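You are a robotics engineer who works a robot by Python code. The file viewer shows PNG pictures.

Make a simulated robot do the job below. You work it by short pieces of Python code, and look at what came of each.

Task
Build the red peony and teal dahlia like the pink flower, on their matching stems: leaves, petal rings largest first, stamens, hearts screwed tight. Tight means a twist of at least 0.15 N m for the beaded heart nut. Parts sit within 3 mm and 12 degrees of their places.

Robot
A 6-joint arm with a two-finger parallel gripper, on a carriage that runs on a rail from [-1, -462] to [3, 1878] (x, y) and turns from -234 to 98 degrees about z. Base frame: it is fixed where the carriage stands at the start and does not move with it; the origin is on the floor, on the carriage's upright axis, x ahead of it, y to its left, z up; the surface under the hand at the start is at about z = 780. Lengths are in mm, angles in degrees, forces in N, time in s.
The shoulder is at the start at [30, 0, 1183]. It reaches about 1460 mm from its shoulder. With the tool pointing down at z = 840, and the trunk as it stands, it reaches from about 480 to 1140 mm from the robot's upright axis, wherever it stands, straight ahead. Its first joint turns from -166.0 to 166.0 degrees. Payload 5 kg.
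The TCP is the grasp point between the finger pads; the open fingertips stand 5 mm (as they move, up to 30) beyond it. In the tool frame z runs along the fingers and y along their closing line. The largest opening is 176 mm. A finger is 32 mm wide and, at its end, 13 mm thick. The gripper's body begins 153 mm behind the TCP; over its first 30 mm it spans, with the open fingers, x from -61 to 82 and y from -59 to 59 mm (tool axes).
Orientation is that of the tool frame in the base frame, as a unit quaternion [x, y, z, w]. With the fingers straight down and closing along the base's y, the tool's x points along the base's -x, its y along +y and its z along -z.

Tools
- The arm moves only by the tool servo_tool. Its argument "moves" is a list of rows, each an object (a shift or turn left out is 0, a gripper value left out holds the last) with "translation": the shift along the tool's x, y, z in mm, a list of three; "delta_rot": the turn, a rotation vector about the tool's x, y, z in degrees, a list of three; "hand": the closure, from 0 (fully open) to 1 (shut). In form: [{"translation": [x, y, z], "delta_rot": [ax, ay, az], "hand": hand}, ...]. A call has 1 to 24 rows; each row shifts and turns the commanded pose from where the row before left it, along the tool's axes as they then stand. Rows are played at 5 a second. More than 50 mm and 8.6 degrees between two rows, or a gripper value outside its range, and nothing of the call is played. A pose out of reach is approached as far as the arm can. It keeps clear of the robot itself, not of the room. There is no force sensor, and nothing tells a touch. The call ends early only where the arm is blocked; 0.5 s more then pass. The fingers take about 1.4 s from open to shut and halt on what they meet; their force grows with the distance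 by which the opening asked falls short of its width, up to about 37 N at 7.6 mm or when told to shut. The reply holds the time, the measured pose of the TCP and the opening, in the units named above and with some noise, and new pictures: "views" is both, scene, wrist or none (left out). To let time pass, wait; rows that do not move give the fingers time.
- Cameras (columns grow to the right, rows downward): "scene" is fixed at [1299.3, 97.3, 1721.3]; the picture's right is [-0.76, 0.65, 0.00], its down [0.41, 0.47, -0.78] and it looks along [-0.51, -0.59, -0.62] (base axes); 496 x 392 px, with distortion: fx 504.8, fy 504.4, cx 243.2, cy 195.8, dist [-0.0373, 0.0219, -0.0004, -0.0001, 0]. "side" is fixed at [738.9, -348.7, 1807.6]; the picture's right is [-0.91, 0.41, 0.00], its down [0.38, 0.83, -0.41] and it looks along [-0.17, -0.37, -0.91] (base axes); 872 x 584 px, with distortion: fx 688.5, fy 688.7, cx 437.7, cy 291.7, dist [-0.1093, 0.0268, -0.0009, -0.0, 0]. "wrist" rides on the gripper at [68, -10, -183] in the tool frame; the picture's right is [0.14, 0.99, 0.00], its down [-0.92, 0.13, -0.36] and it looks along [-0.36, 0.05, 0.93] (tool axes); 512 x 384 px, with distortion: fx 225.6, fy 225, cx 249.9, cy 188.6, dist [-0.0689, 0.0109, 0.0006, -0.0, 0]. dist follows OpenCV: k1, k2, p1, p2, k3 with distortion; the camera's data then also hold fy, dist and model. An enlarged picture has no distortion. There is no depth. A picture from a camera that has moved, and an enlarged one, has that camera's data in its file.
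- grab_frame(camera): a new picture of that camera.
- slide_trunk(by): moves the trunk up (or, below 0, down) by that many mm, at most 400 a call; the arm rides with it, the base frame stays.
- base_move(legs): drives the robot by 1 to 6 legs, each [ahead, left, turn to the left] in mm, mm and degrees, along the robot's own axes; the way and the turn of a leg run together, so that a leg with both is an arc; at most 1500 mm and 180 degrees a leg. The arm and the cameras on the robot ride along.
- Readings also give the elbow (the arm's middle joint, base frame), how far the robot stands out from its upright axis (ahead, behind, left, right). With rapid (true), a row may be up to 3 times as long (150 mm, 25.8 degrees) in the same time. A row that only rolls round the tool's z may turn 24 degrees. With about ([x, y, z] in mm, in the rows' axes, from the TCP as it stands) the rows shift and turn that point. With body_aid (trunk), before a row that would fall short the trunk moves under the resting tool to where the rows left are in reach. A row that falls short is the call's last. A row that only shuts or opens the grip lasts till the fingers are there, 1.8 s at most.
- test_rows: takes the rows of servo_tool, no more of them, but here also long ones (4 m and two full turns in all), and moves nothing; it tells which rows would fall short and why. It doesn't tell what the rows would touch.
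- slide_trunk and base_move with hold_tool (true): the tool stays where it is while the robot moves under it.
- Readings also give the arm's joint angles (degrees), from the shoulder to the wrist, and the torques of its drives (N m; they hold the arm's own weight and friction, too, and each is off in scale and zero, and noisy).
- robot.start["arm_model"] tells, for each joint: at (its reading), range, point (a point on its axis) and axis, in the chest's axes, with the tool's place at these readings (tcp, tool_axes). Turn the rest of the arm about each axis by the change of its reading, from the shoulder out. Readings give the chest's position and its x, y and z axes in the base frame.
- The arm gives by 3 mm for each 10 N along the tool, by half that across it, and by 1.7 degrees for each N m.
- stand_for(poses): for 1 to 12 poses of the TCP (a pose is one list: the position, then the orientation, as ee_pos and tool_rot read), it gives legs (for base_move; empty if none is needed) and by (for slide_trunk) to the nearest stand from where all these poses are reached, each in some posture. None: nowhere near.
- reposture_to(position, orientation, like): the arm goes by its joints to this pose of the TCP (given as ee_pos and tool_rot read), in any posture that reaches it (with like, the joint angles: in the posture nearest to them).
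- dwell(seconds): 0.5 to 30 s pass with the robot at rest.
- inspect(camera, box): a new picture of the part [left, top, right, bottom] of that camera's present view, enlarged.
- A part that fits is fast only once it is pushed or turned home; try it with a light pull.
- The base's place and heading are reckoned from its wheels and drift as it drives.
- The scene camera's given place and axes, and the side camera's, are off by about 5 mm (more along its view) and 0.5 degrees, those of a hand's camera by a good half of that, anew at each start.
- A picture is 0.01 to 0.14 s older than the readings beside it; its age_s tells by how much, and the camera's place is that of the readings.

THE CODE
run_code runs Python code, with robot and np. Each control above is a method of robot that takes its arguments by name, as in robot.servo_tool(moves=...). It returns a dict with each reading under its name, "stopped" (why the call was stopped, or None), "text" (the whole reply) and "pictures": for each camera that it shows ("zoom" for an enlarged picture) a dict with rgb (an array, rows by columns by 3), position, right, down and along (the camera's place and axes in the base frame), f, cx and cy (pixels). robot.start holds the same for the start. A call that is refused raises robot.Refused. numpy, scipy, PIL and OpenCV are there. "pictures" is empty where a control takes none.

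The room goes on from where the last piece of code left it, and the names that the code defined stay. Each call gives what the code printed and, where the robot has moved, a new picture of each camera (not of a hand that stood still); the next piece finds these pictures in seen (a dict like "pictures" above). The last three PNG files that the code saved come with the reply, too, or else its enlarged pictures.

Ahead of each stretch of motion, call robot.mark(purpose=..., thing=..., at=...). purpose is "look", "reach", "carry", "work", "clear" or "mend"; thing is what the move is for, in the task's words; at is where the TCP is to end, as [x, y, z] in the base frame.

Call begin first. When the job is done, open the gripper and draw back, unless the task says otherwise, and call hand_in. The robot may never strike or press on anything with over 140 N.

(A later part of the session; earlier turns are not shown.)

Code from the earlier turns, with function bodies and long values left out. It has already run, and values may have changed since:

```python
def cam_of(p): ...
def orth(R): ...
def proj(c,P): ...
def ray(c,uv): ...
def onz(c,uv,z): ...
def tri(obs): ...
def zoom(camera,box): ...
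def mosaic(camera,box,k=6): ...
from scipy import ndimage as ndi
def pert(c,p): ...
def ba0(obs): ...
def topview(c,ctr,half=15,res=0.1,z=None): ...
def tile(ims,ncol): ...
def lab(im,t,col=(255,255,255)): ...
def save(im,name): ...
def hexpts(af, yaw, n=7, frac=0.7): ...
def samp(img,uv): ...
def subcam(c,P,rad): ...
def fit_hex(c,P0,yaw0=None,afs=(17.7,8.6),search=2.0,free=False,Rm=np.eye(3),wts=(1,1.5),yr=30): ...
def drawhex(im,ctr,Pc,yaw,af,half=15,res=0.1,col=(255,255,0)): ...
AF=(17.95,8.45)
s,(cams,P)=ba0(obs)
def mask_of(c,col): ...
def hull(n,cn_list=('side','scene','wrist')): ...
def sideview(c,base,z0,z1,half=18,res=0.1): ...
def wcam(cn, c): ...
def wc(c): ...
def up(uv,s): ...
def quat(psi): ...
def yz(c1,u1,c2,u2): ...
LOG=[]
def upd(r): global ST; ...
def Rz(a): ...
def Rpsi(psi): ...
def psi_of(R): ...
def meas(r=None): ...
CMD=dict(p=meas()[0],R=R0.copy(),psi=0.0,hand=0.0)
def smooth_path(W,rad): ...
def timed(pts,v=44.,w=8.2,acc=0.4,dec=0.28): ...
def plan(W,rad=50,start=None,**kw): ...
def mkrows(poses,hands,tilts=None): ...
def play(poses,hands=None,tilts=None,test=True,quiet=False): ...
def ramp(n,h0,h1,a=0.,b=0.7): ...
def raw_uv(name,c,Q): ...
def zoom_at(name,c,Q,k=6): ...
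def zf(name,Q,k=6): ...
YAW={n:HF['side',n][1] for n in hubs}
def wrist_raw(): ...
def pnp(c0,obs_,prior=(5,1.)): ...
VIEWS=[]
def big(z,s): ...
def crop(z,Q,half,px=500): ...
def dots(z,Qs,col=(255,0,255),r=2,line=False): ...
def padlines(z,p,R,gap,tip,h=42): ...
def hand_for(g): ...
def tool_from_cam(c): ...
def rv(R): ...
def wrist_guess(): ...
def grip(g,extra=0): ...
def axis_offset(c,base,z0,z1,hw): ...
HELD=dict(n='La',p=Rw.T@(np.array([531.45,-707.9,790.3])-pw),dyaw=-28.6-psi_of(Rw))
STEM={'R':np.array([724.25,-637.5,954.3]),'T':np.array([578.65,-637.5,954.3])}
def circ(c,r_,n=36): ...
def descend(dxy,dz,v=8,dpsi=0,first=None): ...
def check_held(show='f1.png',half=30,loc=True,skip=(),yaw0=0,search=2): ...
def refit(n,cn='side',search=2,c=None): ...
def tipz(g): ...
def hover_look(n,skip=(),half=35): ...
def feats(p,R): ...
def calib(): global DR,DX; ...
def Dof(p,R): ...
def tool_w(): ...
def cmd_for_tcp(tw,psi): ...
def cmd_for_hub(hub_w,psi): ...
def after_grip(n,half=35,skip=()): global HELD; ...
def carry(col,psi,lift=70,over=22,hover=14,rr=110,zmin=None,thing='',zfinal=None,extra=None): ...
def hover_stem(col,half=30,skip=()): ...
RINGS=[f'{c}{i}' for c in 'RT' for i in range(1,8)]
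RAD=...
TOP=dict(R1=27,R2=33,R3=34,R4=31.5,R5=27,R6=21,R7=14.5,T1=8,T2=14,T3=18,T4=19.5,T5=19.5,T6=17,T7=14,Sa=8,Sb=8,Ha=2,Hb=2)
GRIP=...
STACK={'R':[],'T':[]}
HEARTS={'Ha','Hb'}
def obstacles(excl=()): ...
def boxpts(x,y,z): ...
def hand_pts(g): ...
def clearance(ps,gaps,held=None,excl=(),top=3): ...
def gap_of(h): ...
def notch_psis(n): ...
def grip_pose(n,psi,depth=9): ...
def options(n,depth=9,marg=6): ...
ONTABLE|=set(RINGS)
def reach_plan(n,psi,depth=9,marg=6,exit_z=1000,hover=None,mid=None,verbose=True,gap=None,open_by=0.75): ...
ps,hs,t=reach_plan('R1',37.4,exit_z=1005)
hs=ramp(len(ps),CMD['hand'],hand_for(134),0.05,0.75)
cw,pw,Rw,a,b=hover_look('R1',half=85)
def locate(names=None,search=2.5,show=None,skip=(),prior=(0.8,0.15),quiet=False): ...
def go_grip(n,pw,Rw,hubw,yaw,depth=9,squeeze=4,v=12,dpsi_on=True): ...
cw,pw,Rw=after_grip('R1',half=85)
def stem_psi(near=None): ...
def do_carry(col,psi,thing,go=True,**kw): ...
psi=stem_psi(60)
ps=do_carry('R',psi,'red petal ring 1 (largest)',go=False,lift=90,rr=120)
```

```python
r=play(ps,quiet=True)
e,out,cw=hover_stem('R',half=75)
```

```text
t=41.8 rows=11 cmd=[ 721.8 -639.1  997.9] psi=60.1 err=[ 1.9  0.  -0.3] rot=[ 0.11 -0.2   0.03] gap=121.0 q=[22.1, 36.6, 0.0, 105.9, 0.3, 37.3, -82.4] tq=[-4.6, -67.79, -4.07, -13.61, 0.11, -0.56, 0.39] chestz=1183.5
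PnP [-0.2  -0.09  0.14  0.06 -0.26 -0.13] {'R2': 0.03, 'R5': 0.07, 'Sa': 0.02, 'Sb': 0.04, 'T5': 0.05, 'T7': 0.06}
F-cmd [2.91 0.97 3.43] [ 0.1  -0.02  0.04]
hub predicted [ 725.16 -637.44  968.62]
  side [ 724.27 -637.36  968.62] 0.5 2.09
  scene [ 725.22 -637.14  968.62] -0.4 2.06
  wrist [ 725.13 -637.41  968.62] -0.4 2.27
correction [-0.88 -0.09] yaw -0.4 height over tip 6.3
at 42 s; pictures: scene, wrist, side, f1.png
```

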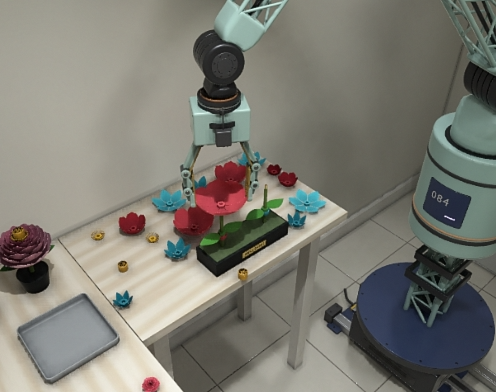

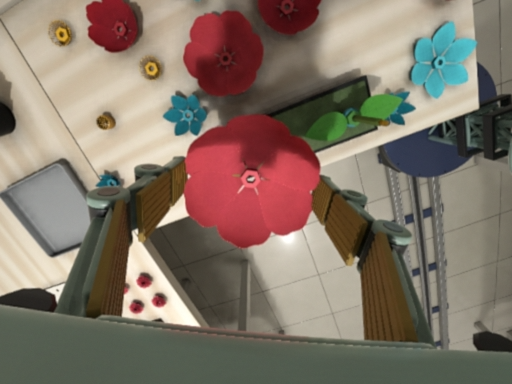

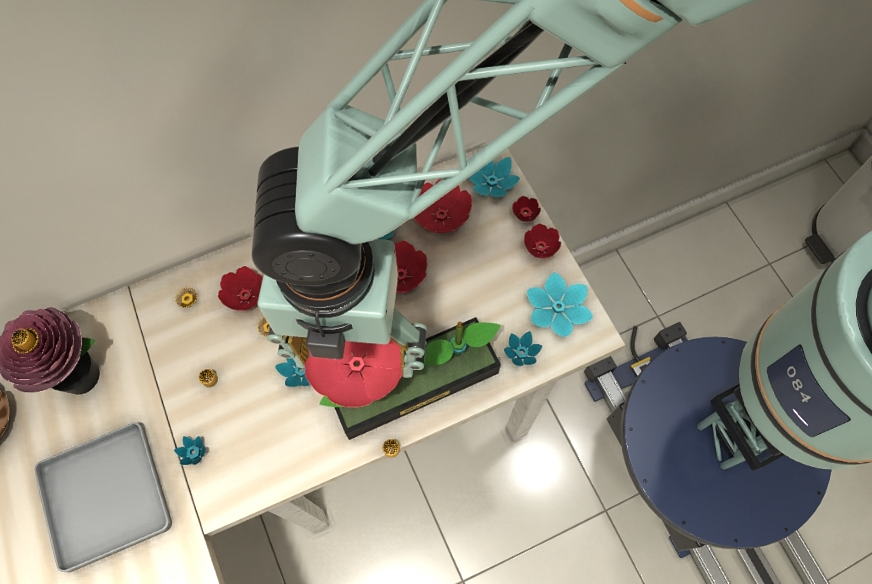

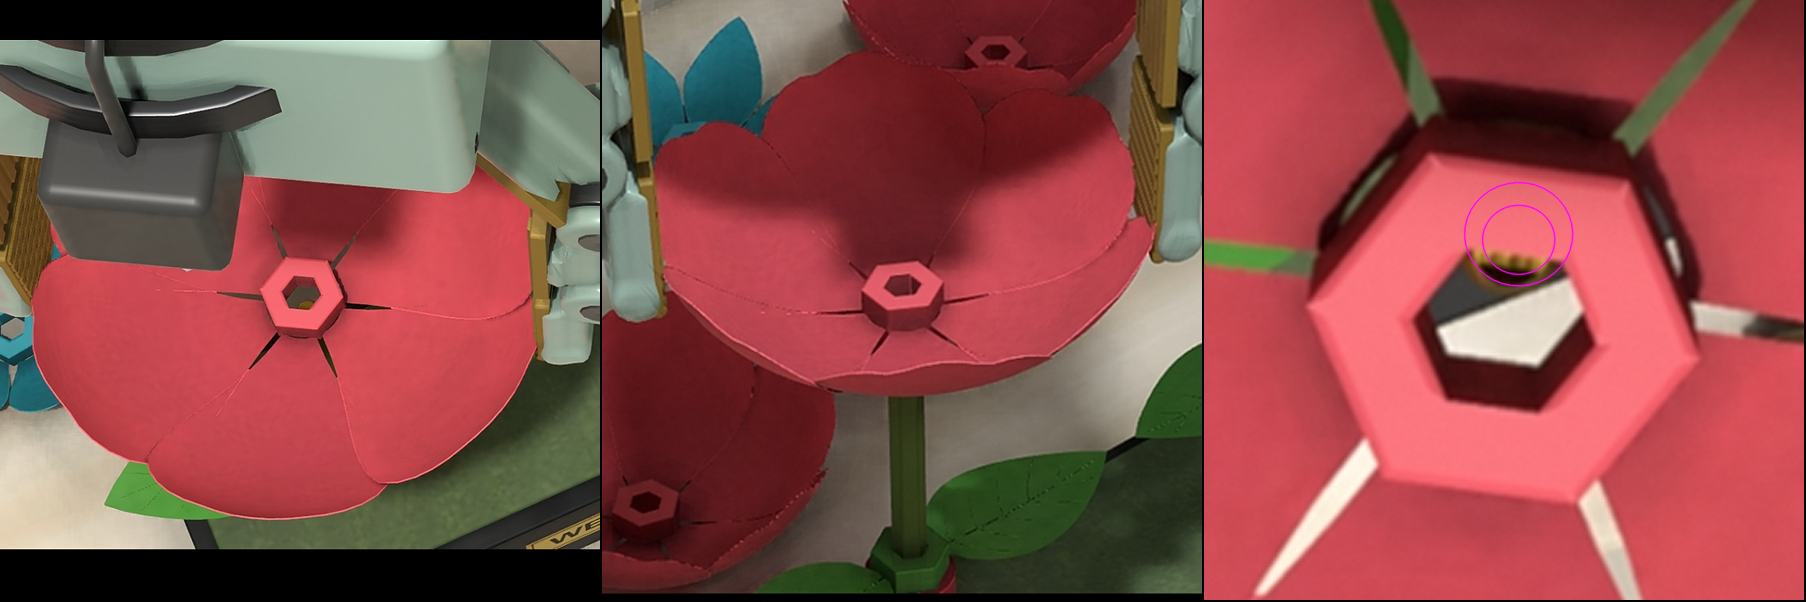

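```python
def hexring(c,af,yaw): a=np.radians(yaw+30+60*np.arange(6)); return np.asarray(c)+af/np.sqrt(3)*np.stack([np.cos(a),np.sin(a),0*a],-1)
ims=[]
for cn in('side','scene','wrist'):
    Pc,yaw,sc,z=out[cn]
    if cn!='wrist':
        z=zf(cn,Pc); f2=fit_hex(z,Pc,yaw0=0,afs=AF,search=1.5); print(cn,f2[0].round(2))
    z=crop(z,Pc,14,600); dots(z,hexring(Pc,AF[0],yaw),(255,255,0),line=True); dots(z,hexring(Pc,AF[1],yaw),(255,255,0),line=True); dots(z,circ(STEM['R'],2),line=True); ims.append(z['rgb'])
save(tile(ims,3),'f1.png')
for n in('T1','T6','T7','R6'): refit(n)
for cn in('side','scene','wrist'): print(robot.inspect(camera=cn,box=[100,100,200,200])['pictures']['zoom']['age_s'])
```

```text
side [ 724.25 -637.32  968.62]
scene [ 725.22 -637.14  968.62]
refit T1 side: d=[ 0.   -0.02] dyaw=-0.2 score=1.84
refit T6 side: d=[-0.02  0.09] dyaw=-0.1 score=1.95
refit T7 side: d=[-0.   -0.07] dyaw=0.5 score=2.31
refit R6 side: d=[-0.06 -0.03] dyaw=-1.1 score=1.89
0.107
0.045
0.044
at 42 s; pictures: f1.png
```

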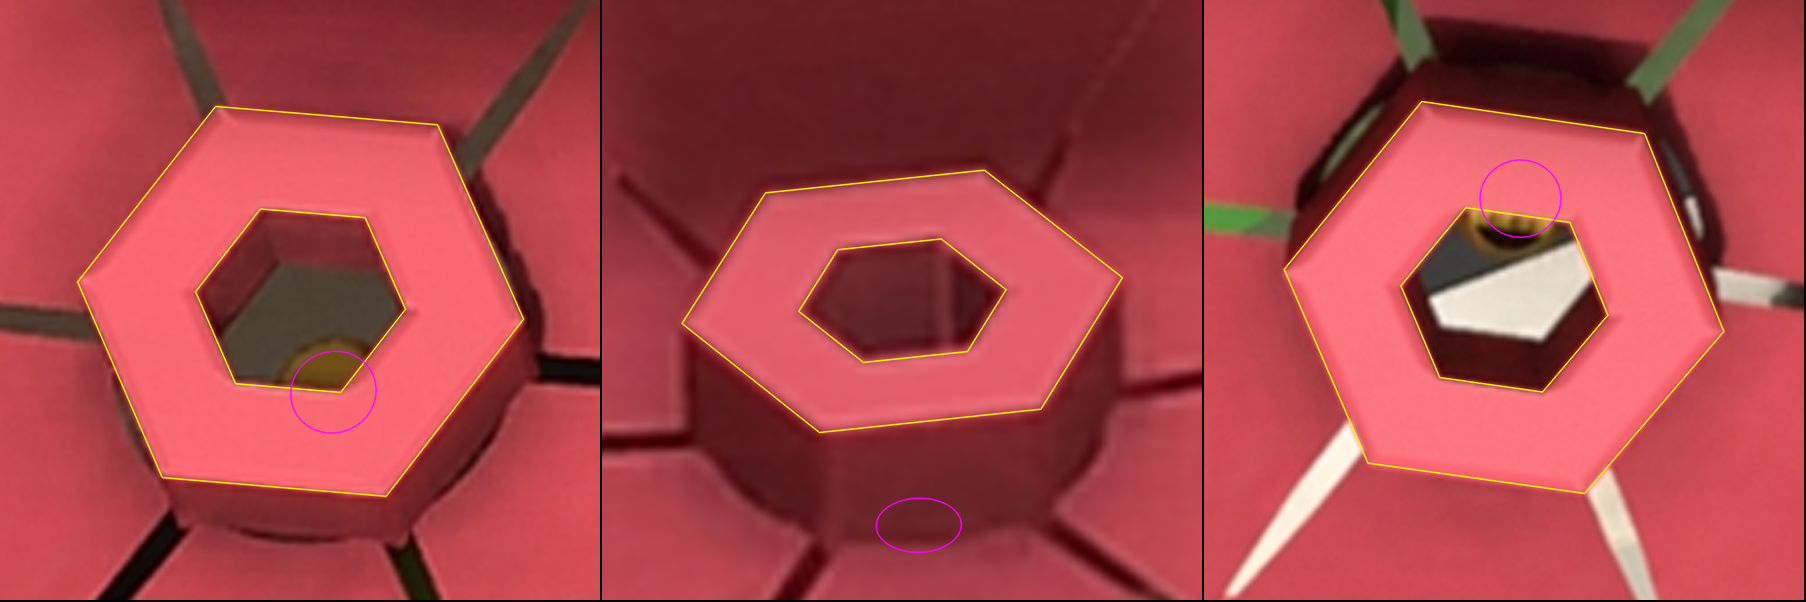

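```python
VIEWS[-1]['bad']=True
r=upd(robot.dwell(seconds=0.5)); LOG[-1]['cmd']=dict(CMD)
e,out,cw=hover_stem('R',half=30)
print(VIEWS[-1]['raw'][0]-VIEWS[-2]['raw'][0], VIEWS[-1]['cam']['pos']-VIEWS[-2]['cam']['pos'])
```

```text
PnP [-0.5   0.21 -0.02  0.02 -0.2  -0.15] {'R2': 0.11, 'R5': 0.01, 'Sa': 0.08, 'Sb': 0.02, 'T1': 0.05, 'T5': 0.03, 'T7': 0.05}
F-cmd [2.46 1.14 3.2 ] [0.06 0.04 0.01]
hub predicted [ 724.67 -637.29  968.4 ]
  side [ 724.35 -637.47  968.4 ] 0.4 2.08
  scene [ 724.56 -637.6   968.4 ] 0.2 2.07
  wrist [ 724.66 -637.23  968.4 ] 0.0 2.38
correction [-0.41 -0.27] yaw 0.0 height over tip 6.1
[ 0.4 -0.7  0. ] [-0.30098376  0.29698939 -0.15605602]
at 42 s; pictures: scene, wrist, side, f1.png
```

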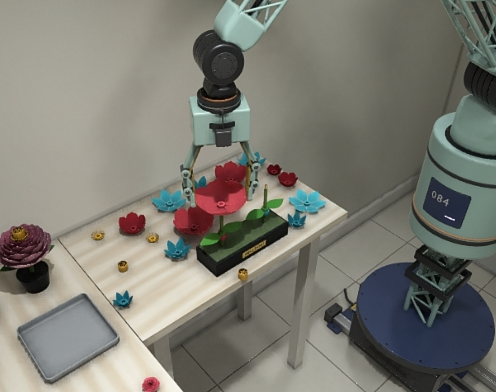

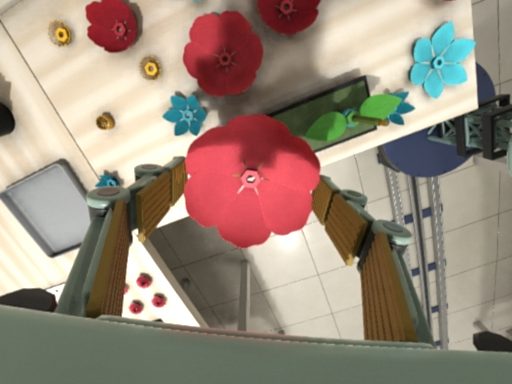

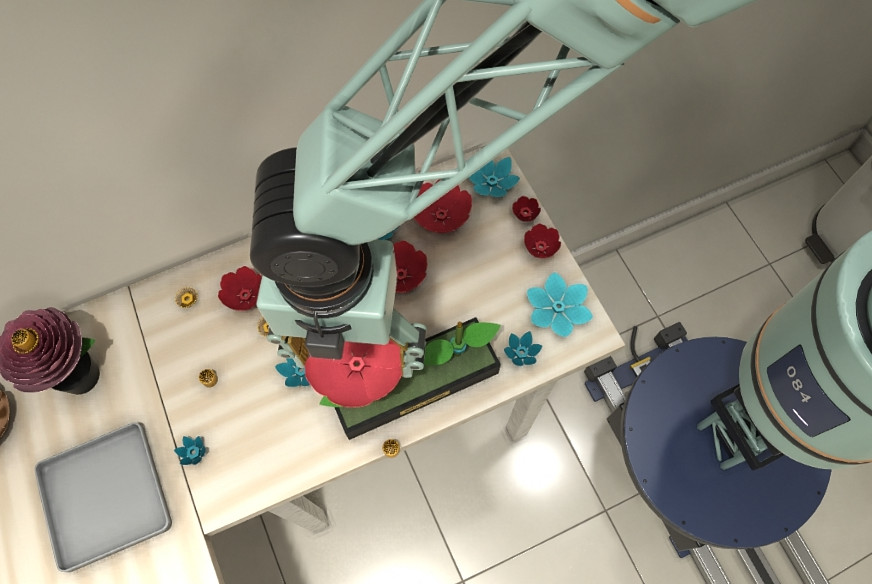

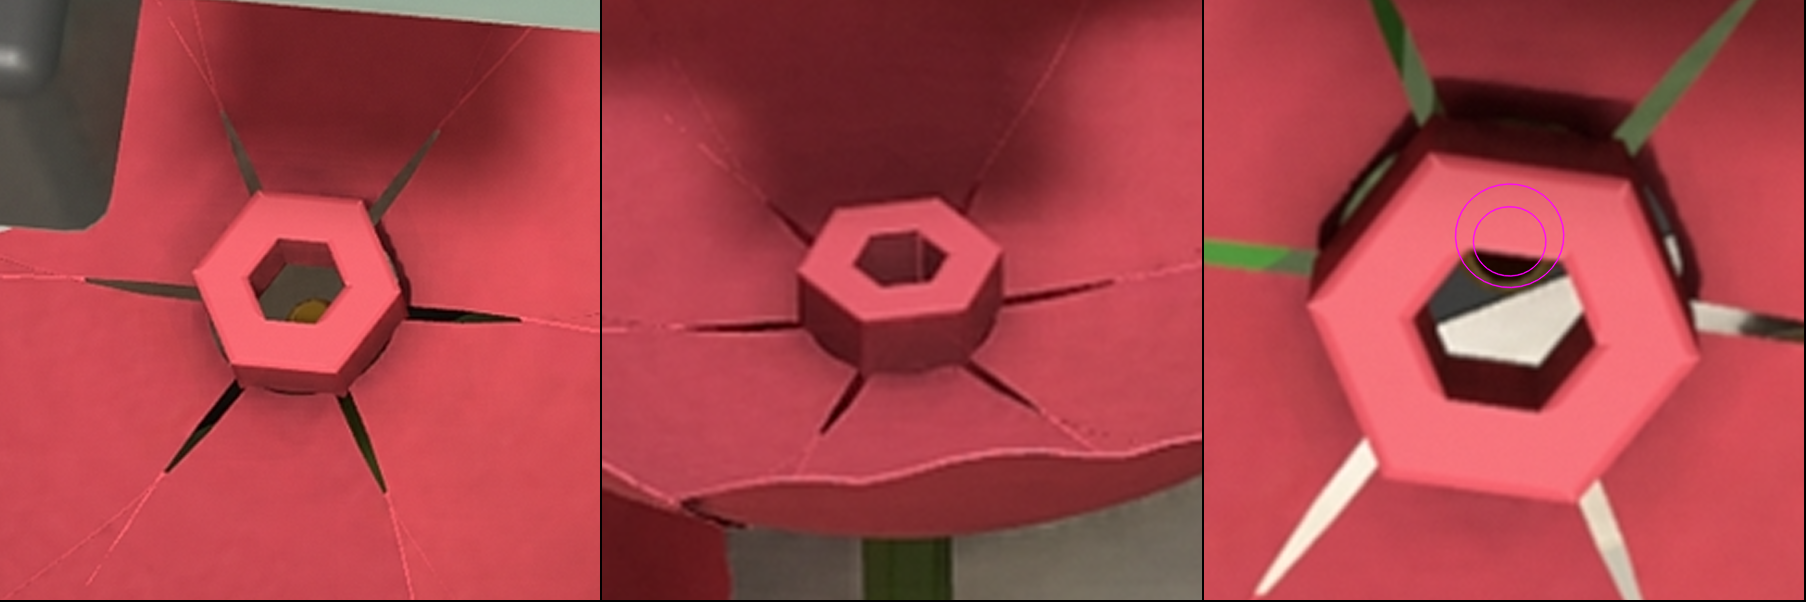

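```python
ps=descend([-0.25,-0.05],26.2,v=6,first=4)
r=play(ps,test=False)
cw,pw,Rw,out=check_held()
```

```text
t=43.7 rows=6 cmd=[ 721.5 -639.2  971.7] psi=60.1 err=[ 0.3  0.3 -0.1] rot=[ 0.06 -0.1  -0.02] gap=121.0 q=[22.1, 38.4, 0.0, 106.5, 0.1, 35.1, -82.2] tq=[-3.87, -68.51, -4.47, -13.03, 0.16, -0.53, 0.41] chestz=1183.5
PnP [-0.48  0.4  -0.74  0.04 -0.2  -0.16] {'R2': 0.09, 'R5': 0.05, 'Sa': 0.05, 'Sb': 0.02, 'T1': 0.03, 'T5': 0.03}
F-cmd [2.54 1.43 2.53] [0.08 0.04 0.  ]
hub predicted [ 724.5  -637.04  941.53]
  side [ 724.29 -637.25  941.53] 0.3 2.17
  scene [ 724.46 -637.33  941.53] 0.1 1.95
  wrist [ 724.41 -637.07  941.53] -0.7 2.15
at 44 s; pictures: scene, wrist, side, f1.png
```

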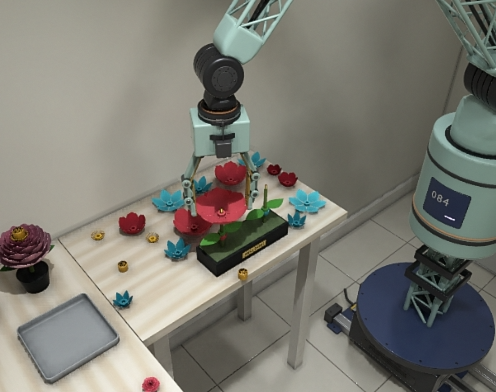

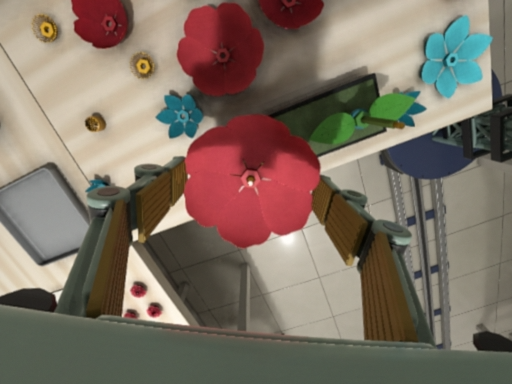

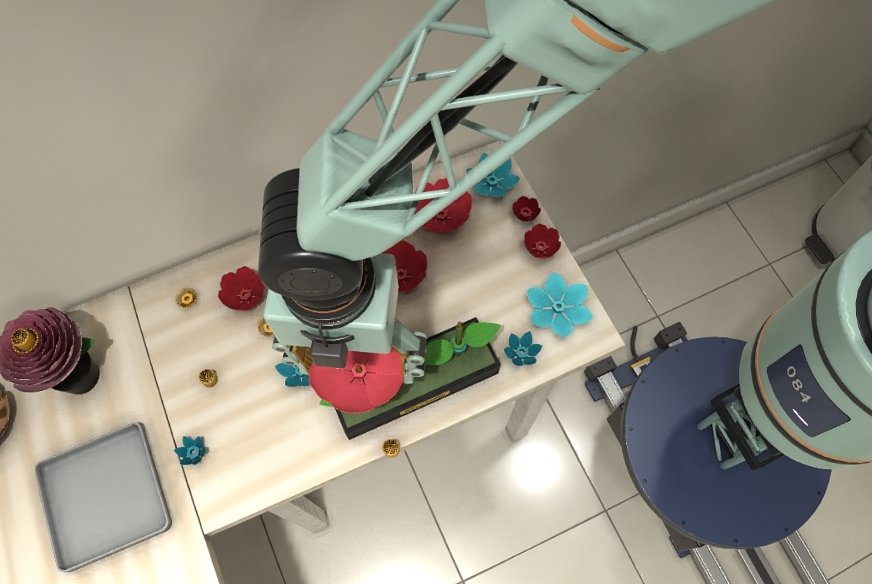

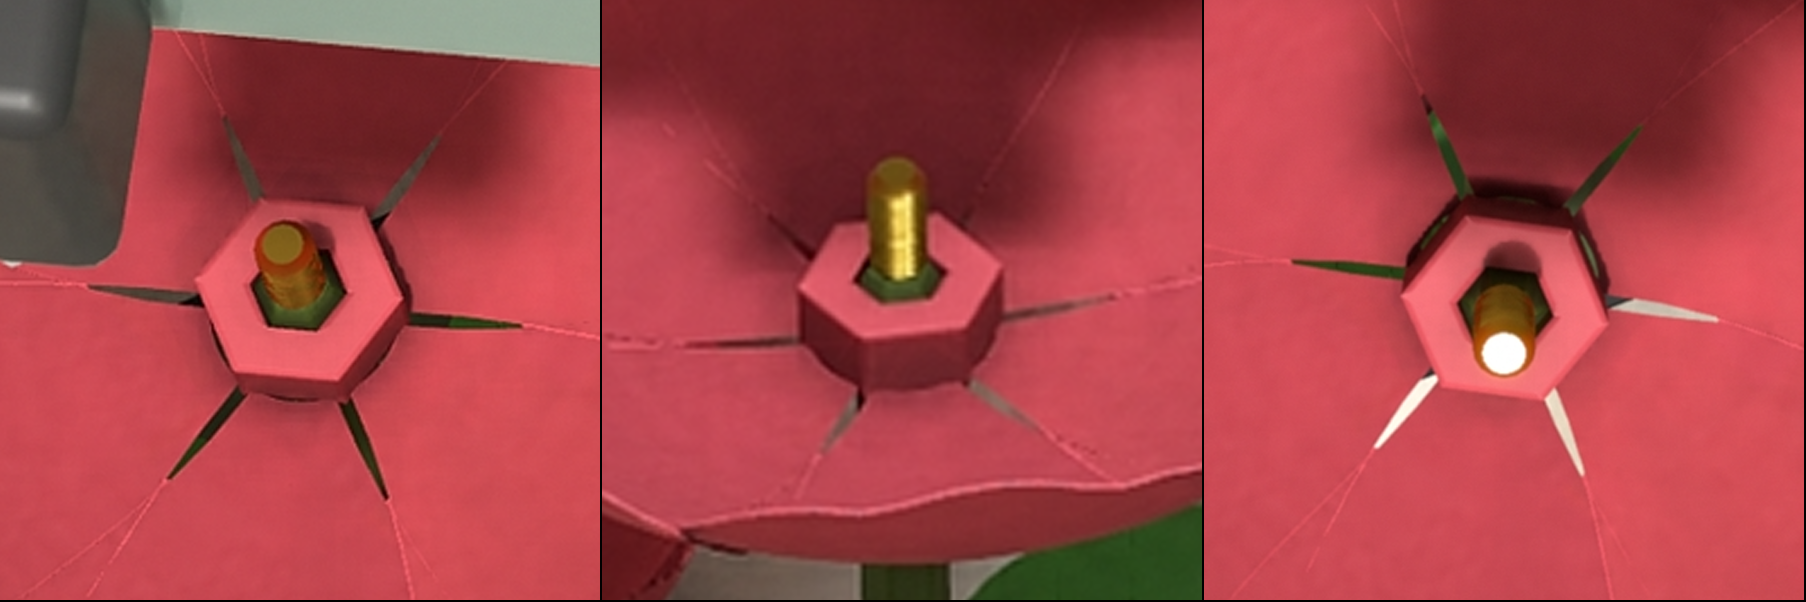

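```python
def seat_height(col,zexp,cw=None,show='f1.png',half=40,rng=(-2,14)):
    # hub centre is on the stem axis; find its height by matching the outer hexagon in each camera
    res={};ims=[]
    for cn in('side','scene','wrist'):
        Q=np.r_[STEM[col][:2],zexp]
        z=zf(cn,Q) if cn!='wrist' else zoom_at('wrist',cw or wrist_guess(),Q)
        c=subcam(z,Q+[0,0,5],30); px=np.linalg.norm(Q-c['pos'])/c['f']; img=ndi.gaussian_filter(np.log(c['rgb'].astype(np.float32)+12),(0.7,0.7,0))
        best=(0,0,0)
        for yaw in(-5,-2.5,0,2.5,5):
            p,N=hexpts(AF[0],yaw); d=max(0.25,px)
            for dz in np.arange(rng[0],rng[1],0.2):
                q=np.stack([p+N*d,p-N*d]); q=np.concatenate([q,np.zeros(q.shape[:-1]+(1,))],-1)+Q+[0,0,dz]
                v=samp(img,proj(c,q)); s=np.mean(np.sqrt(np.linalg.norm(v[0]-v[1],axis=-1)+.003))
                if s>best[0]: best=(s,dz,yaw)
        res[cn]=(round(best[1],1),best[2],round(float(best[0]),2))
        zc_=crop(z,Q,half,600); dots(zc_,hexring(Q,AF[0],0),(255,255,0),line=True); ims.append(zc_['rgb'])
    print('seat',col,'expected',zexp,{k_:tuple(float(x) for x in v) for k_,v in res.items()})
    if show: save(tile(ims,3),show)
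    return res
def lower_release(col,zrel,hub_z,gap_open,dxy=(0,0),v=14):
    n=HELD['n']
    ps=descend(dxy,hub_z-zrel,v=v); ps=np.vstack([ps,ps[-1:]]); hs=[None]*(len(ps)-1)+[hand_for(gap_open)]
    r=play(ps,hs,test=False); STACK[col].append(n)
    return r
r=lower_release('R',888.4,941.6,130,dxy=(-0.1,-0.2))
seat_height('R',888)
```

```text
t=45.6 rows=7 cmd=[ 721.4 -639.4  918.5] psi=60.1 err=[-0.  -0.   0.6] rot=[ 0.06 -0.1  -0.02] gap=129.8 q=[22.1, 42.1, 0.0, 107.4, 0.1, 30.4, -82.2] tq=[-4.18, -69.7, -3.84, -11.6, 0.13, -0.5, 0.48] chestz=1183.5
seat R expected 888 {'side': (-0.2, 0.0, 0.89), 'scene': (-0.4, 0.0, 0.76), 'wrist': (-0.8, 0.0, 0.71)}
at 46 s; pictures: scene, wrist, side, f1.png
```

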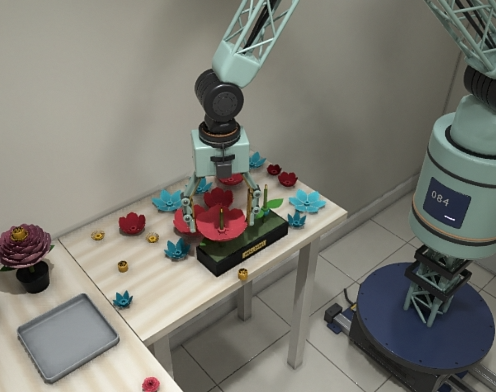

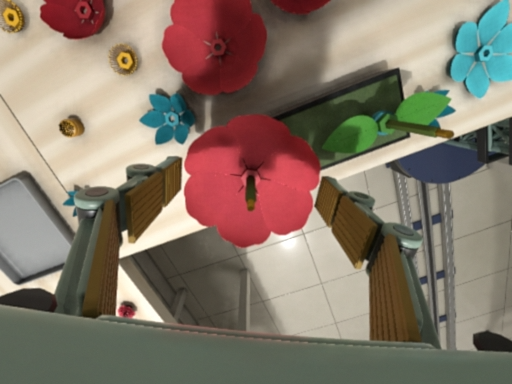

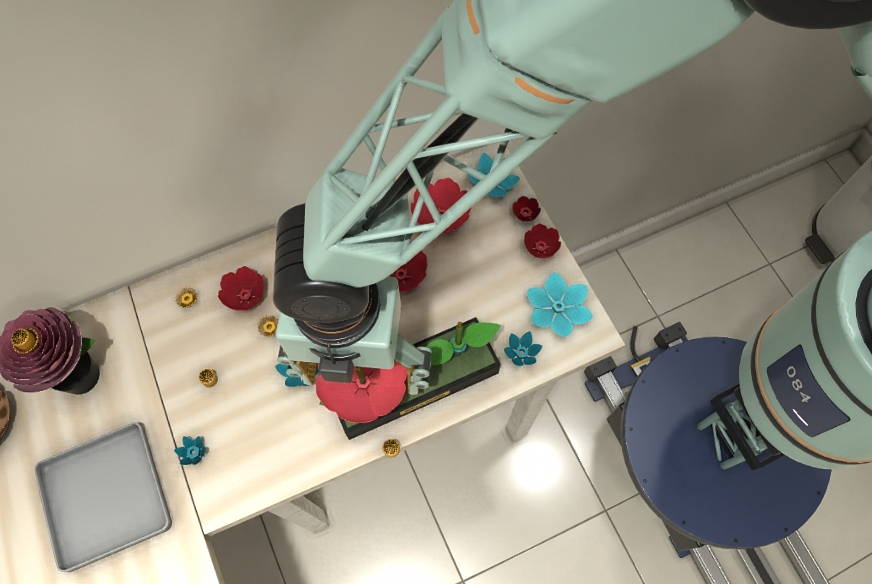

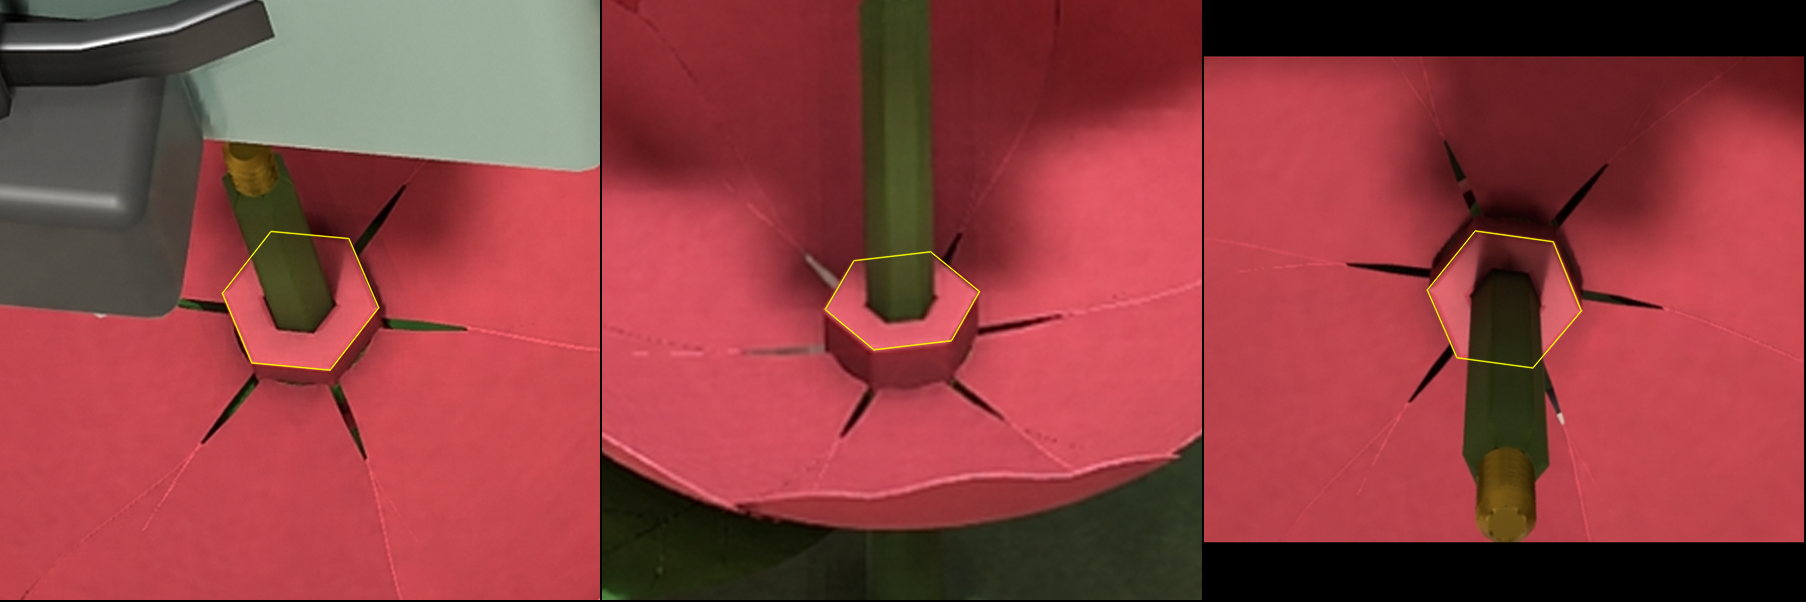

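```python
def timed(pts,v=44.,w=8.2,acc=0.4,dec=0.2):
    d=np.diff(pts,axis=0); ds=np.maximum(np.linalg.norm(d[:,:3],axis=1)/v,np.abs(d[:,3])/w)+1e-9
    s=np.r_[0,np.cumsum(ds)]; S=s[-1]
    for n in range(1,200):
        i=np.arange(n); st=np.minimum(1,np.minimum(acc*(i+1),dec*(n-i)-dec*0.6))
        if st.sum()>=S: break
    u=np.cumsum(st)/st.sum()*S
    return np.stack([np.interp(u,s,pts[:,j]) for j in range(pts.shape[1])],1)
NAME=lambda n:('red' if n[0]=='R' else 'teal')+f' petal ring {n[1]} (by size)'
def hover_check(n):
    cw=locate(skip=(n,),search=2.5)
    pw,Rw=tool_from_cam(cw); print('F-cmd',(pw-CMD['p']).round(2))
    a=refit(n,c=cw)
    assert a[2]>1.55 and np.linalg.norm((a[0]-P[n])[:2])<1.5 and abs(a[1]-YAW[n])<3.5,'part moved?'
    return cw,pw,Rw,a
def pick_ring(n,psi,depth=9,marg=6,squeeze=4,close_from=0.3,minclear=3,**kw):
    ps,hs,t=reach_plan(n,psi,depth=depth,marg=marg,verbose=False,**kw)
    h1=hs[-1]; hs=ramp(len(ps),CMD['hand'],h1,close_from if h1>CMD['hand'] else 0.12,0.75)
    robot.mark(purpose='reach',thing=NAME(n),at=[float(x) for x in t[:3]])
    play(ps,hs,quiet=True)
    cw,pw,Rw,a=hover_check(n)
    go_grip(n,pw,Rw,a[0],(YAW[n]+a[1])/2,depth=depth,squeeze=squeeze)
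    return after_grip(n,half=max(40,RAD[n]+22))
refit('R2'); refit('R2','scene')
ps,hs,t=reach_plan('R2',43.6,exit_z=985)
```

```text
refit R2 side: d=[2.   1.97] dyaw=-4.1 score=0.65
refit R2 scene: d=[0.68 0.03] dyaw=14.2 score=0.83
[[ 721. -639.  934.   60.]
 [ 721. -640.  965.   60.]
 [ 718. -670.  985.   57.]
 [ 715. -708.  984.   52.]
 [ 711. -744.  972.   48.]
 [ 709. -767.  941.   45.]
 [ 708. -778.  908.   44.]
 [ 707. -781.  882.   43.]
 [ 707. -782.  863.   43.]
 [ 707. -782.  852.   43.]
 [ 707. -782.  849.   43.]]
clear [('onR1', 1.0, 0.0), ('leafR', 25.1, 0.0), ('leafT', 25.9, 0.0), ('stand', 36.1, 11.0), ('T2', 40.4, 11.0)]
at 46 s; pictures: 332_zoom.png, 333_zoom.png
```

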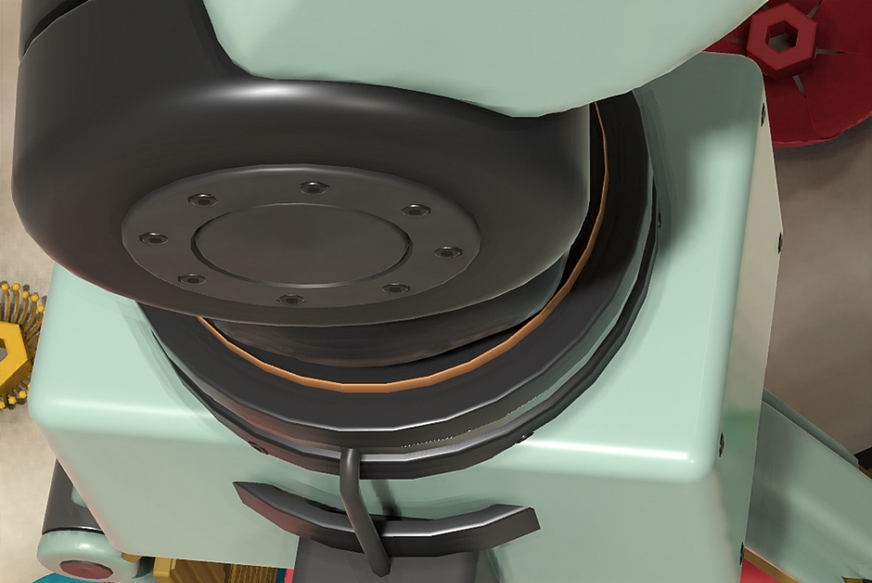

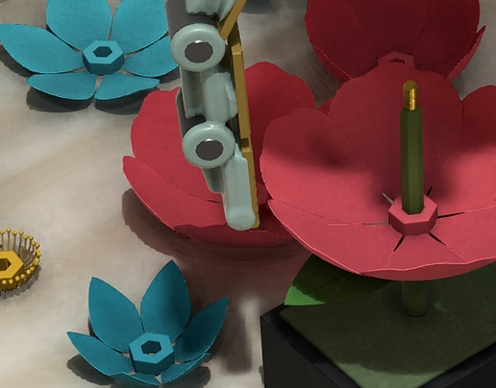

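```python
cw,pw,Rw=pick_ring('R2',43.6,exit_z=990)
```

```text
clear [('onR1', 1.0, 0.0), ('leafR', 25.1, 0.0), ('leafT', 25.9, 0.0), ('stand', 36.1, 11.0), ('T2', 40.4, 11.0)]
t=48.2 rows=11 cmd=[ 707.3 -781.8  849.3] psi=43.4 err=[-0.2 -0.6  0.6] rot=[ 0.11  0.04 -0.22] gap=123.2 q=[32.0, 49.8, 0.0, 100.3, 0.2, 30.1, -75.4] tq=[-3.53, -77.7, -4.13, -11.24, 0.02, -0.59, 0.49] chestz=1183.5
PnP [-0.12  0.24 -0.77  0.14 -0.   -0.2 ] {'R4': 0.06, 'R5': 0.03, 'Sb': 0.04, 'T2': 0.09, 'T5': 0.12, 'T6': 0.07}
F-cmd [3.11 2.21 2.66]
refit R2 wrist: d=[-0.05 -0.01] dyaw=0.1 score=2.07
dw [ -0.09  -0.53 -21.34] dpsi 0.29
t=49.8 rows=5 cmd=[ 707.2 -782.3  828. ] psi=43.7 err=[0.4 0.8 0.3] rot=[0.17 0.19 0.1 ] gap=110.1 q=[32.0, 51.4, 0.0, 100.1, 0.2, 28.7, -75.9] tq=[-3.41, -76.71, -3.73, -11.05, 0.24, -0.69, 0.38] chestz=1183.5
PnP [ 0.26  0.05 -0.38  0.1   0.01  0.01] {'R4': 0.06, 'R5': 0.07, 'Sb': 0.01, 'T2': 0.07, 'T5': 0.1}
F-cmd [3.31 2.06 3.03] [0.15 0.21 0.14]
refit R2 wrist: d=[ 0.29 -0.29] dyaw=-0.4 score=2.13
refit R2 side: d=[ 0.28 -0.32] dyaw=-0.1 score=1.99
refit R2 scene: d=[ 0.32 -0.38] dyaw=-2.7 score=1.98
HELD [-0.05 -0.37 40.7 ] -30.7
at 50 s; pictures: scene, wrist, side, f1.png
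```

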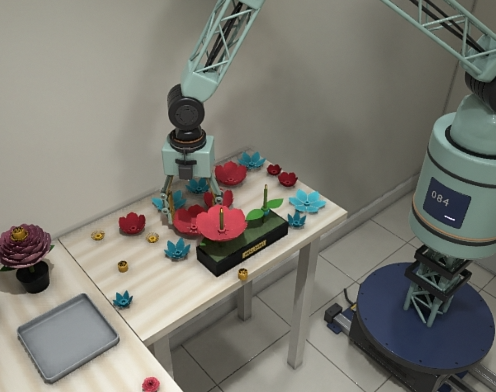

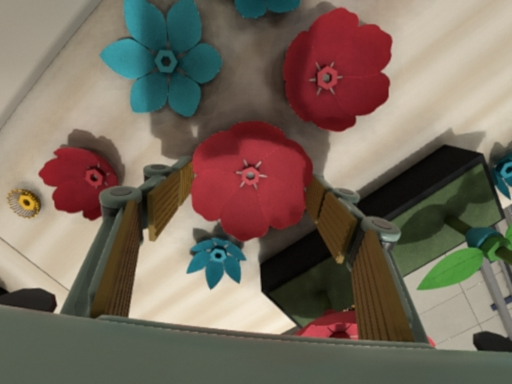

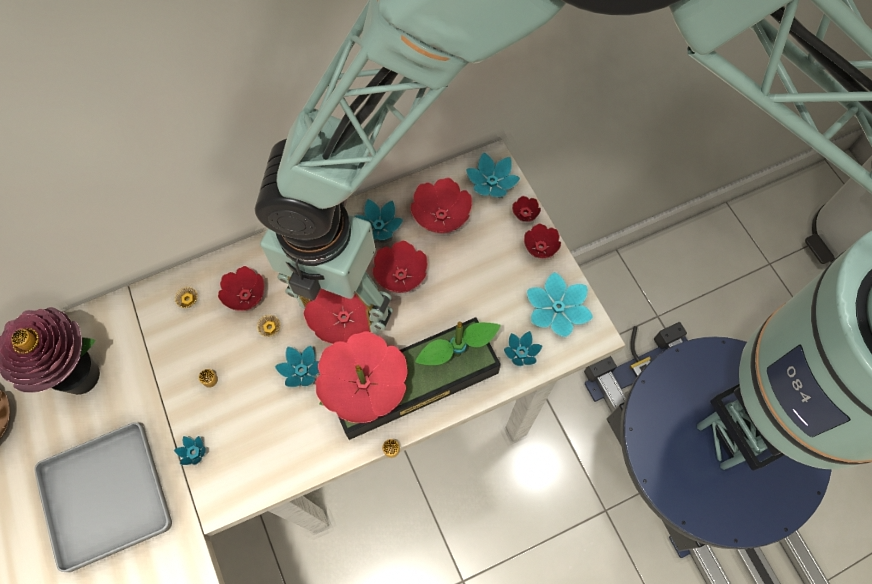

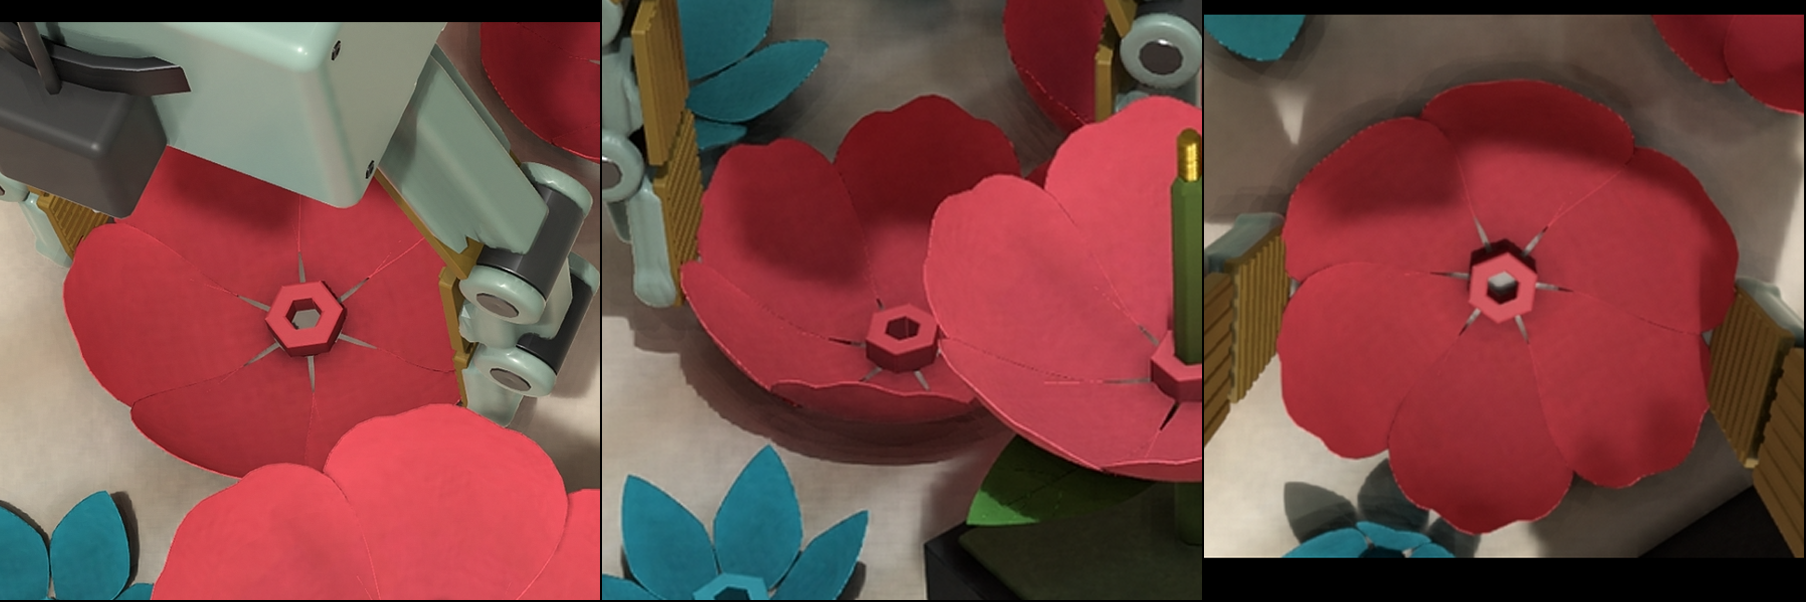

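```python
def auto_carry(col,psi,over=16,hover=14,need=10):
    calib(); n=HELD['n']; ONTABLE.discard(n); HEARTS.discard(n)
    tgt=cmd_for_hub(STEM[col]+[0,0,hover],psi); p0=np.r_[CMD['p'],CMD['psi']]
    d=tgt[:2]-p0[:2]; L=np.linalg.norm(d); zt=tgt[2]+over; best=None; g=ST['finger_gap']
    base=dict((a,b) for a,b,_ in clearance(np.array([p0+[0,0,zt-p0[2],0]]),[g],held=HELD,excl=(n,),top=40))
    for lift in(60,90,120,150,180):
        for rr_ in(70,100,130,170,230):
            f=max(0,(L-rr_)/L); l=min(lift,zt-p0[2]-5)
            W=[[p0[0],p0[1],p0[2]+l,p0[3]],[*(p0[:2]+d*f),zt,p0[3]+(psi-p0[3])*max(0.2,min(0.7,f+0.1))],tgt+[0,0,over,0],tgt]
            ps=plan(W,rad=[l*0.45,55,over*1.2])
            cl=clearance(ps,[g]*len(ps),held=HELD,excl=(n,),top=40)
            m=min(c-min(need,base.get(a,99)-0.7,5.3 if a=='stem'+col else 99) for a,c,s in cl)
            ln=np.linalg.norm(np.diff(np.vstack([p0,ps])[:,:3],axis=0),axis=1).sum()
            key=(min(m,0),-len(ps),-ln)
            if best is None or key>best[0]: best=(key,ps,cl[:4],lift,rr_)
    print('carry',best[3:],len(best[1]),'rows',best[2]); assert best[0][0]>-1.5
    return best[1]
def settle():
    upd(robot.dwell(seconds=0.5)); LOG[-1]['cmd']=dict(CMD)
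def measure_over(col,show='f0.png',half=30):
    cw,pw,Rw,out=check_held(show=None)
    good=[(cn,v) for cn,v in out.items() if v[2]>1.55]
    if len(good)>=2:
        Q,res=tri([(v[3],proj(v[3],v[0])) for cn,v in good])
    else: Q=good[0][1][0]; res=[0]
    yaw=np.mean([v[1] for cn,v in good if cn!='scene'] or [good[0][1][1]])
    e=STEM[col][:2]-Q[:2]; print('hub',Q.round(2),np.round(res,2),'corr',e.round(2),'yaw',round(yaw,1))
    if show:
        ims=[]
        for cn in('side','scene','wrist'):
            z=crop(out[cn][3],Q+[0,0,-3],half if cn!='scene' else 70,450)
            if cn!='scene': dots(z,circ(STEM[col],2),line=True)
            ims.append(z['rgb'])
        save(tile(ims,3),show)
    return Q,e,yaw,pw,Rw,out
def carry_ring(col,psi=None):
    n=HELD['n']; psi=stem_psi(psi); ps=auto_carry(col,psi)
    robot.mark(purpose='carry',thing=NAME(n) if n in RINGS else 'stamens',at=[float(x) for x in cmd_for_hub(np.r_[STEM[col][:2],888+8*len(STACK[col])],psi)[:3]])
    play(np.vstack([ps,ps[-1:]]),quiet=True)
    return measure_over(col)
Q,e,yaw,pw,Rw,out=carry_ring('R')
```

```text
carry (120, 70) 11 rows [('stemR', 7.7, 11.0), ('R4', 14.2, 0.6), ('T5', 14.8, 0.0), ('onR1', 15.5, 3.6)]
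t=52.4 rows=12 cmd=[ 721.7 -638.7 1006. ] psi=30.5 err=[-0.1 -0.5  2.4] rot=[ 0.03 -0.11  0.21] gap=110.1 q=[22.0, 36.1, 0.0, 105.6, 0.1, 38.2, -52.8] tq=[-3.42, -67.86, -4.53, -14.81, 0.1, -0.44, 0.48] chestz=1183.5
PnP [-0.18 -0.65  0.46 -0.02 -0.16  0.15] {'R5': 0.06, 'Sa': 0.12, 'Sb': 0.04, 'T2': 0.09, 'T5': 0.02, 'T6': 0.02}
F-cmd [2.63 0.91 3.6 ] [0.04 0.04 0.27]
hub predicted [ 724.57 -638.07  968.9 ]
  side [ 724.12 -638.13  968.9 ] -0.2 1.82
  scene [ 724.33 -638.2   968.9 ] 0.8 2.01
  wrist [ 724.58 -638.05  968.9 ] 1.0 2.15
hub [ 724.36 -638.09  969.06] [0.24 0.07 0.18] corr [-0.11  0.59] yaw 0.4
at 52 s; pictures: scene, wrist, side, f0.png
```

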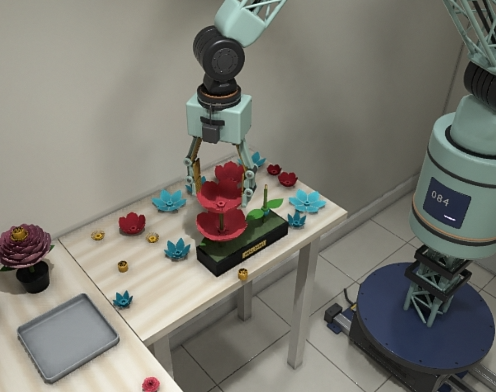

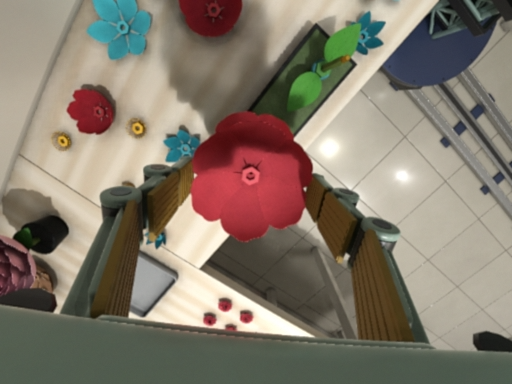

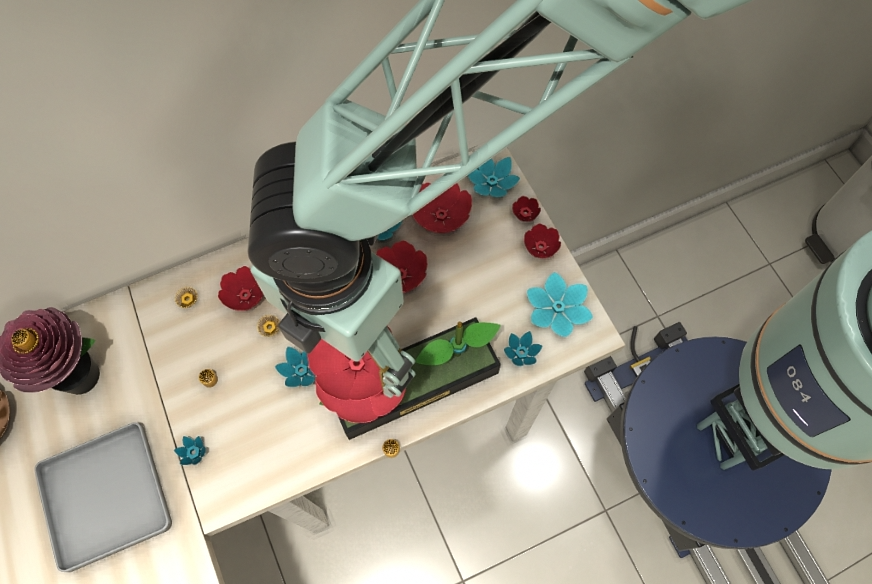

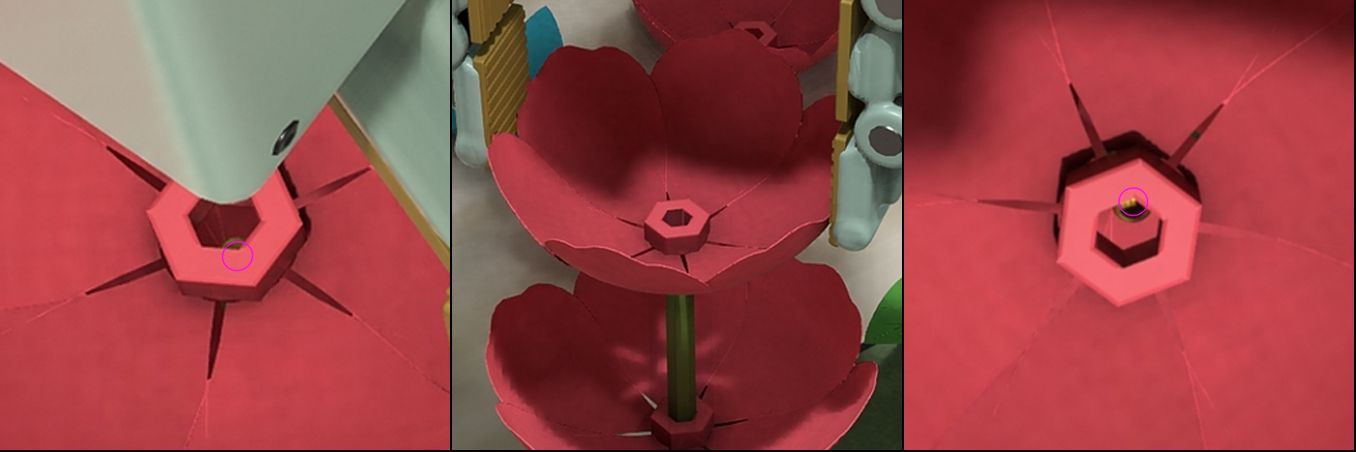

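```python
def thread_rows(dxy,dpsi,z_hub,z_rel,slow=6.,fast=15.):
    p0=np.r_[CMD['p'],CMD['psi']]; tot=z_hub-z_rel; s1=min(tot,z_hub-943)
    n1=max(2,int(np.ceil(s1/slow))); zs=list(np.linspace(0,s1,n1+1)[1:])
    if tot-s1>0.5:
        rest=plan([p0+[0,0,-(tot-s1),0]],v=fast,acc=0.6,dec=0.45); zs+=list(s1+(p0[2]-rest[:,2]))
    return np.array([p0+[dxy[0],dxy[1],-z_,dpsi] for z_ in zs])
def release_height(col,margin=2.5):
    n=HELD['n']; k_=len(STACK[col]); zf_=887.7+8*k_
    tip_above_hub=HELD['p'][2]-tipz(ST['finger_gap'])
    if k_==0: return zf_+0.6
    need=max(887.7+8*i+TOP[m] for i,m in enumerate(STACK[col]))+margin-tip_above_hub
    return max(zf_+0.6,need)
def place_ring(col,Q,e,yaw,gain=0.7,margin=2.5,open_by=9,zrel=None):
    n=HELD['n']; assert np.linalg.norm(e)<2.5 and abs(yaw)<5
    zrel=zrel or release_height(col,margin); zf_=887.7+8*len(STACK[col]); print('release at',round(zrel,1),'seat',zf_)
    g=ST['finger_gap']
    play(thread_rows(e*gain,-yaw*0.8,Q[2],zrel),test=False)
    res=seat_height(col,zrel,show='f0.png',rng=(-3,16))
    dz=[v[0] for v in res.values() if v[2]>0.55]
    assert len(dz) and np.median(dz)<2.5,'ring held back?'
    robot.mark(purpose='clear',thing=NAME(n) if n in RINGS else 'stamens',at=[float(x) for x in CMD['p']+[0,0,40]])
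    grip(g+open_by); STACK[col].append(n)
    return seat_height(col,zf_,rng=(-3,20))
res=place_ring('R',Q,e,yaw)
```

```text
release at 899.9 seat 895.7
t=54.7 rows=10 cmd=[ 721.7 -638.3  936.9] psi=30.2 err=[-0.8 -0.5  0.6] rot=[-0.08 -0.14  0.03] gap=110.1 q=[22.0, 40.7, 0.0, 107.3, 0.1, 31.9, -52.3] tq=[-3.54, -68.37, -4.07, -11.68, 0.19, -0.56, 0.32] chestz=1183.5
seat R expected 899.922805823455 {'side': (-1.4, 0.0, 0.64), 'scene': (-0.8, 2.5, 0.68), 'wrist': (-0.2, -5.0, 0.76)}
t=55.5 rows=1 cmd=[ 721.7 -638.3  936.9] psi=30.2 err=[-0.9 -0.5  0.6] rot=[-0.08 -0.14  0.03] gap=118.8 q=[22.0, 40.7, 0.0, 107.3, 0.1, 31.9, -52.3] tq=[-3.69, -69.66, -3.94, -12.41, 0.15, -0.46, 0.46] chestz=1183.5
seat R expected 895.7 {'side': (-1.0, 0.0, 0.66), 'scene': (-0.4, 2.5, 0.66), 'wrist': (0.4, -2.5, 0.8)}
at 56 s; pictures: scene, wrist, side, f0.png, f1.png
```

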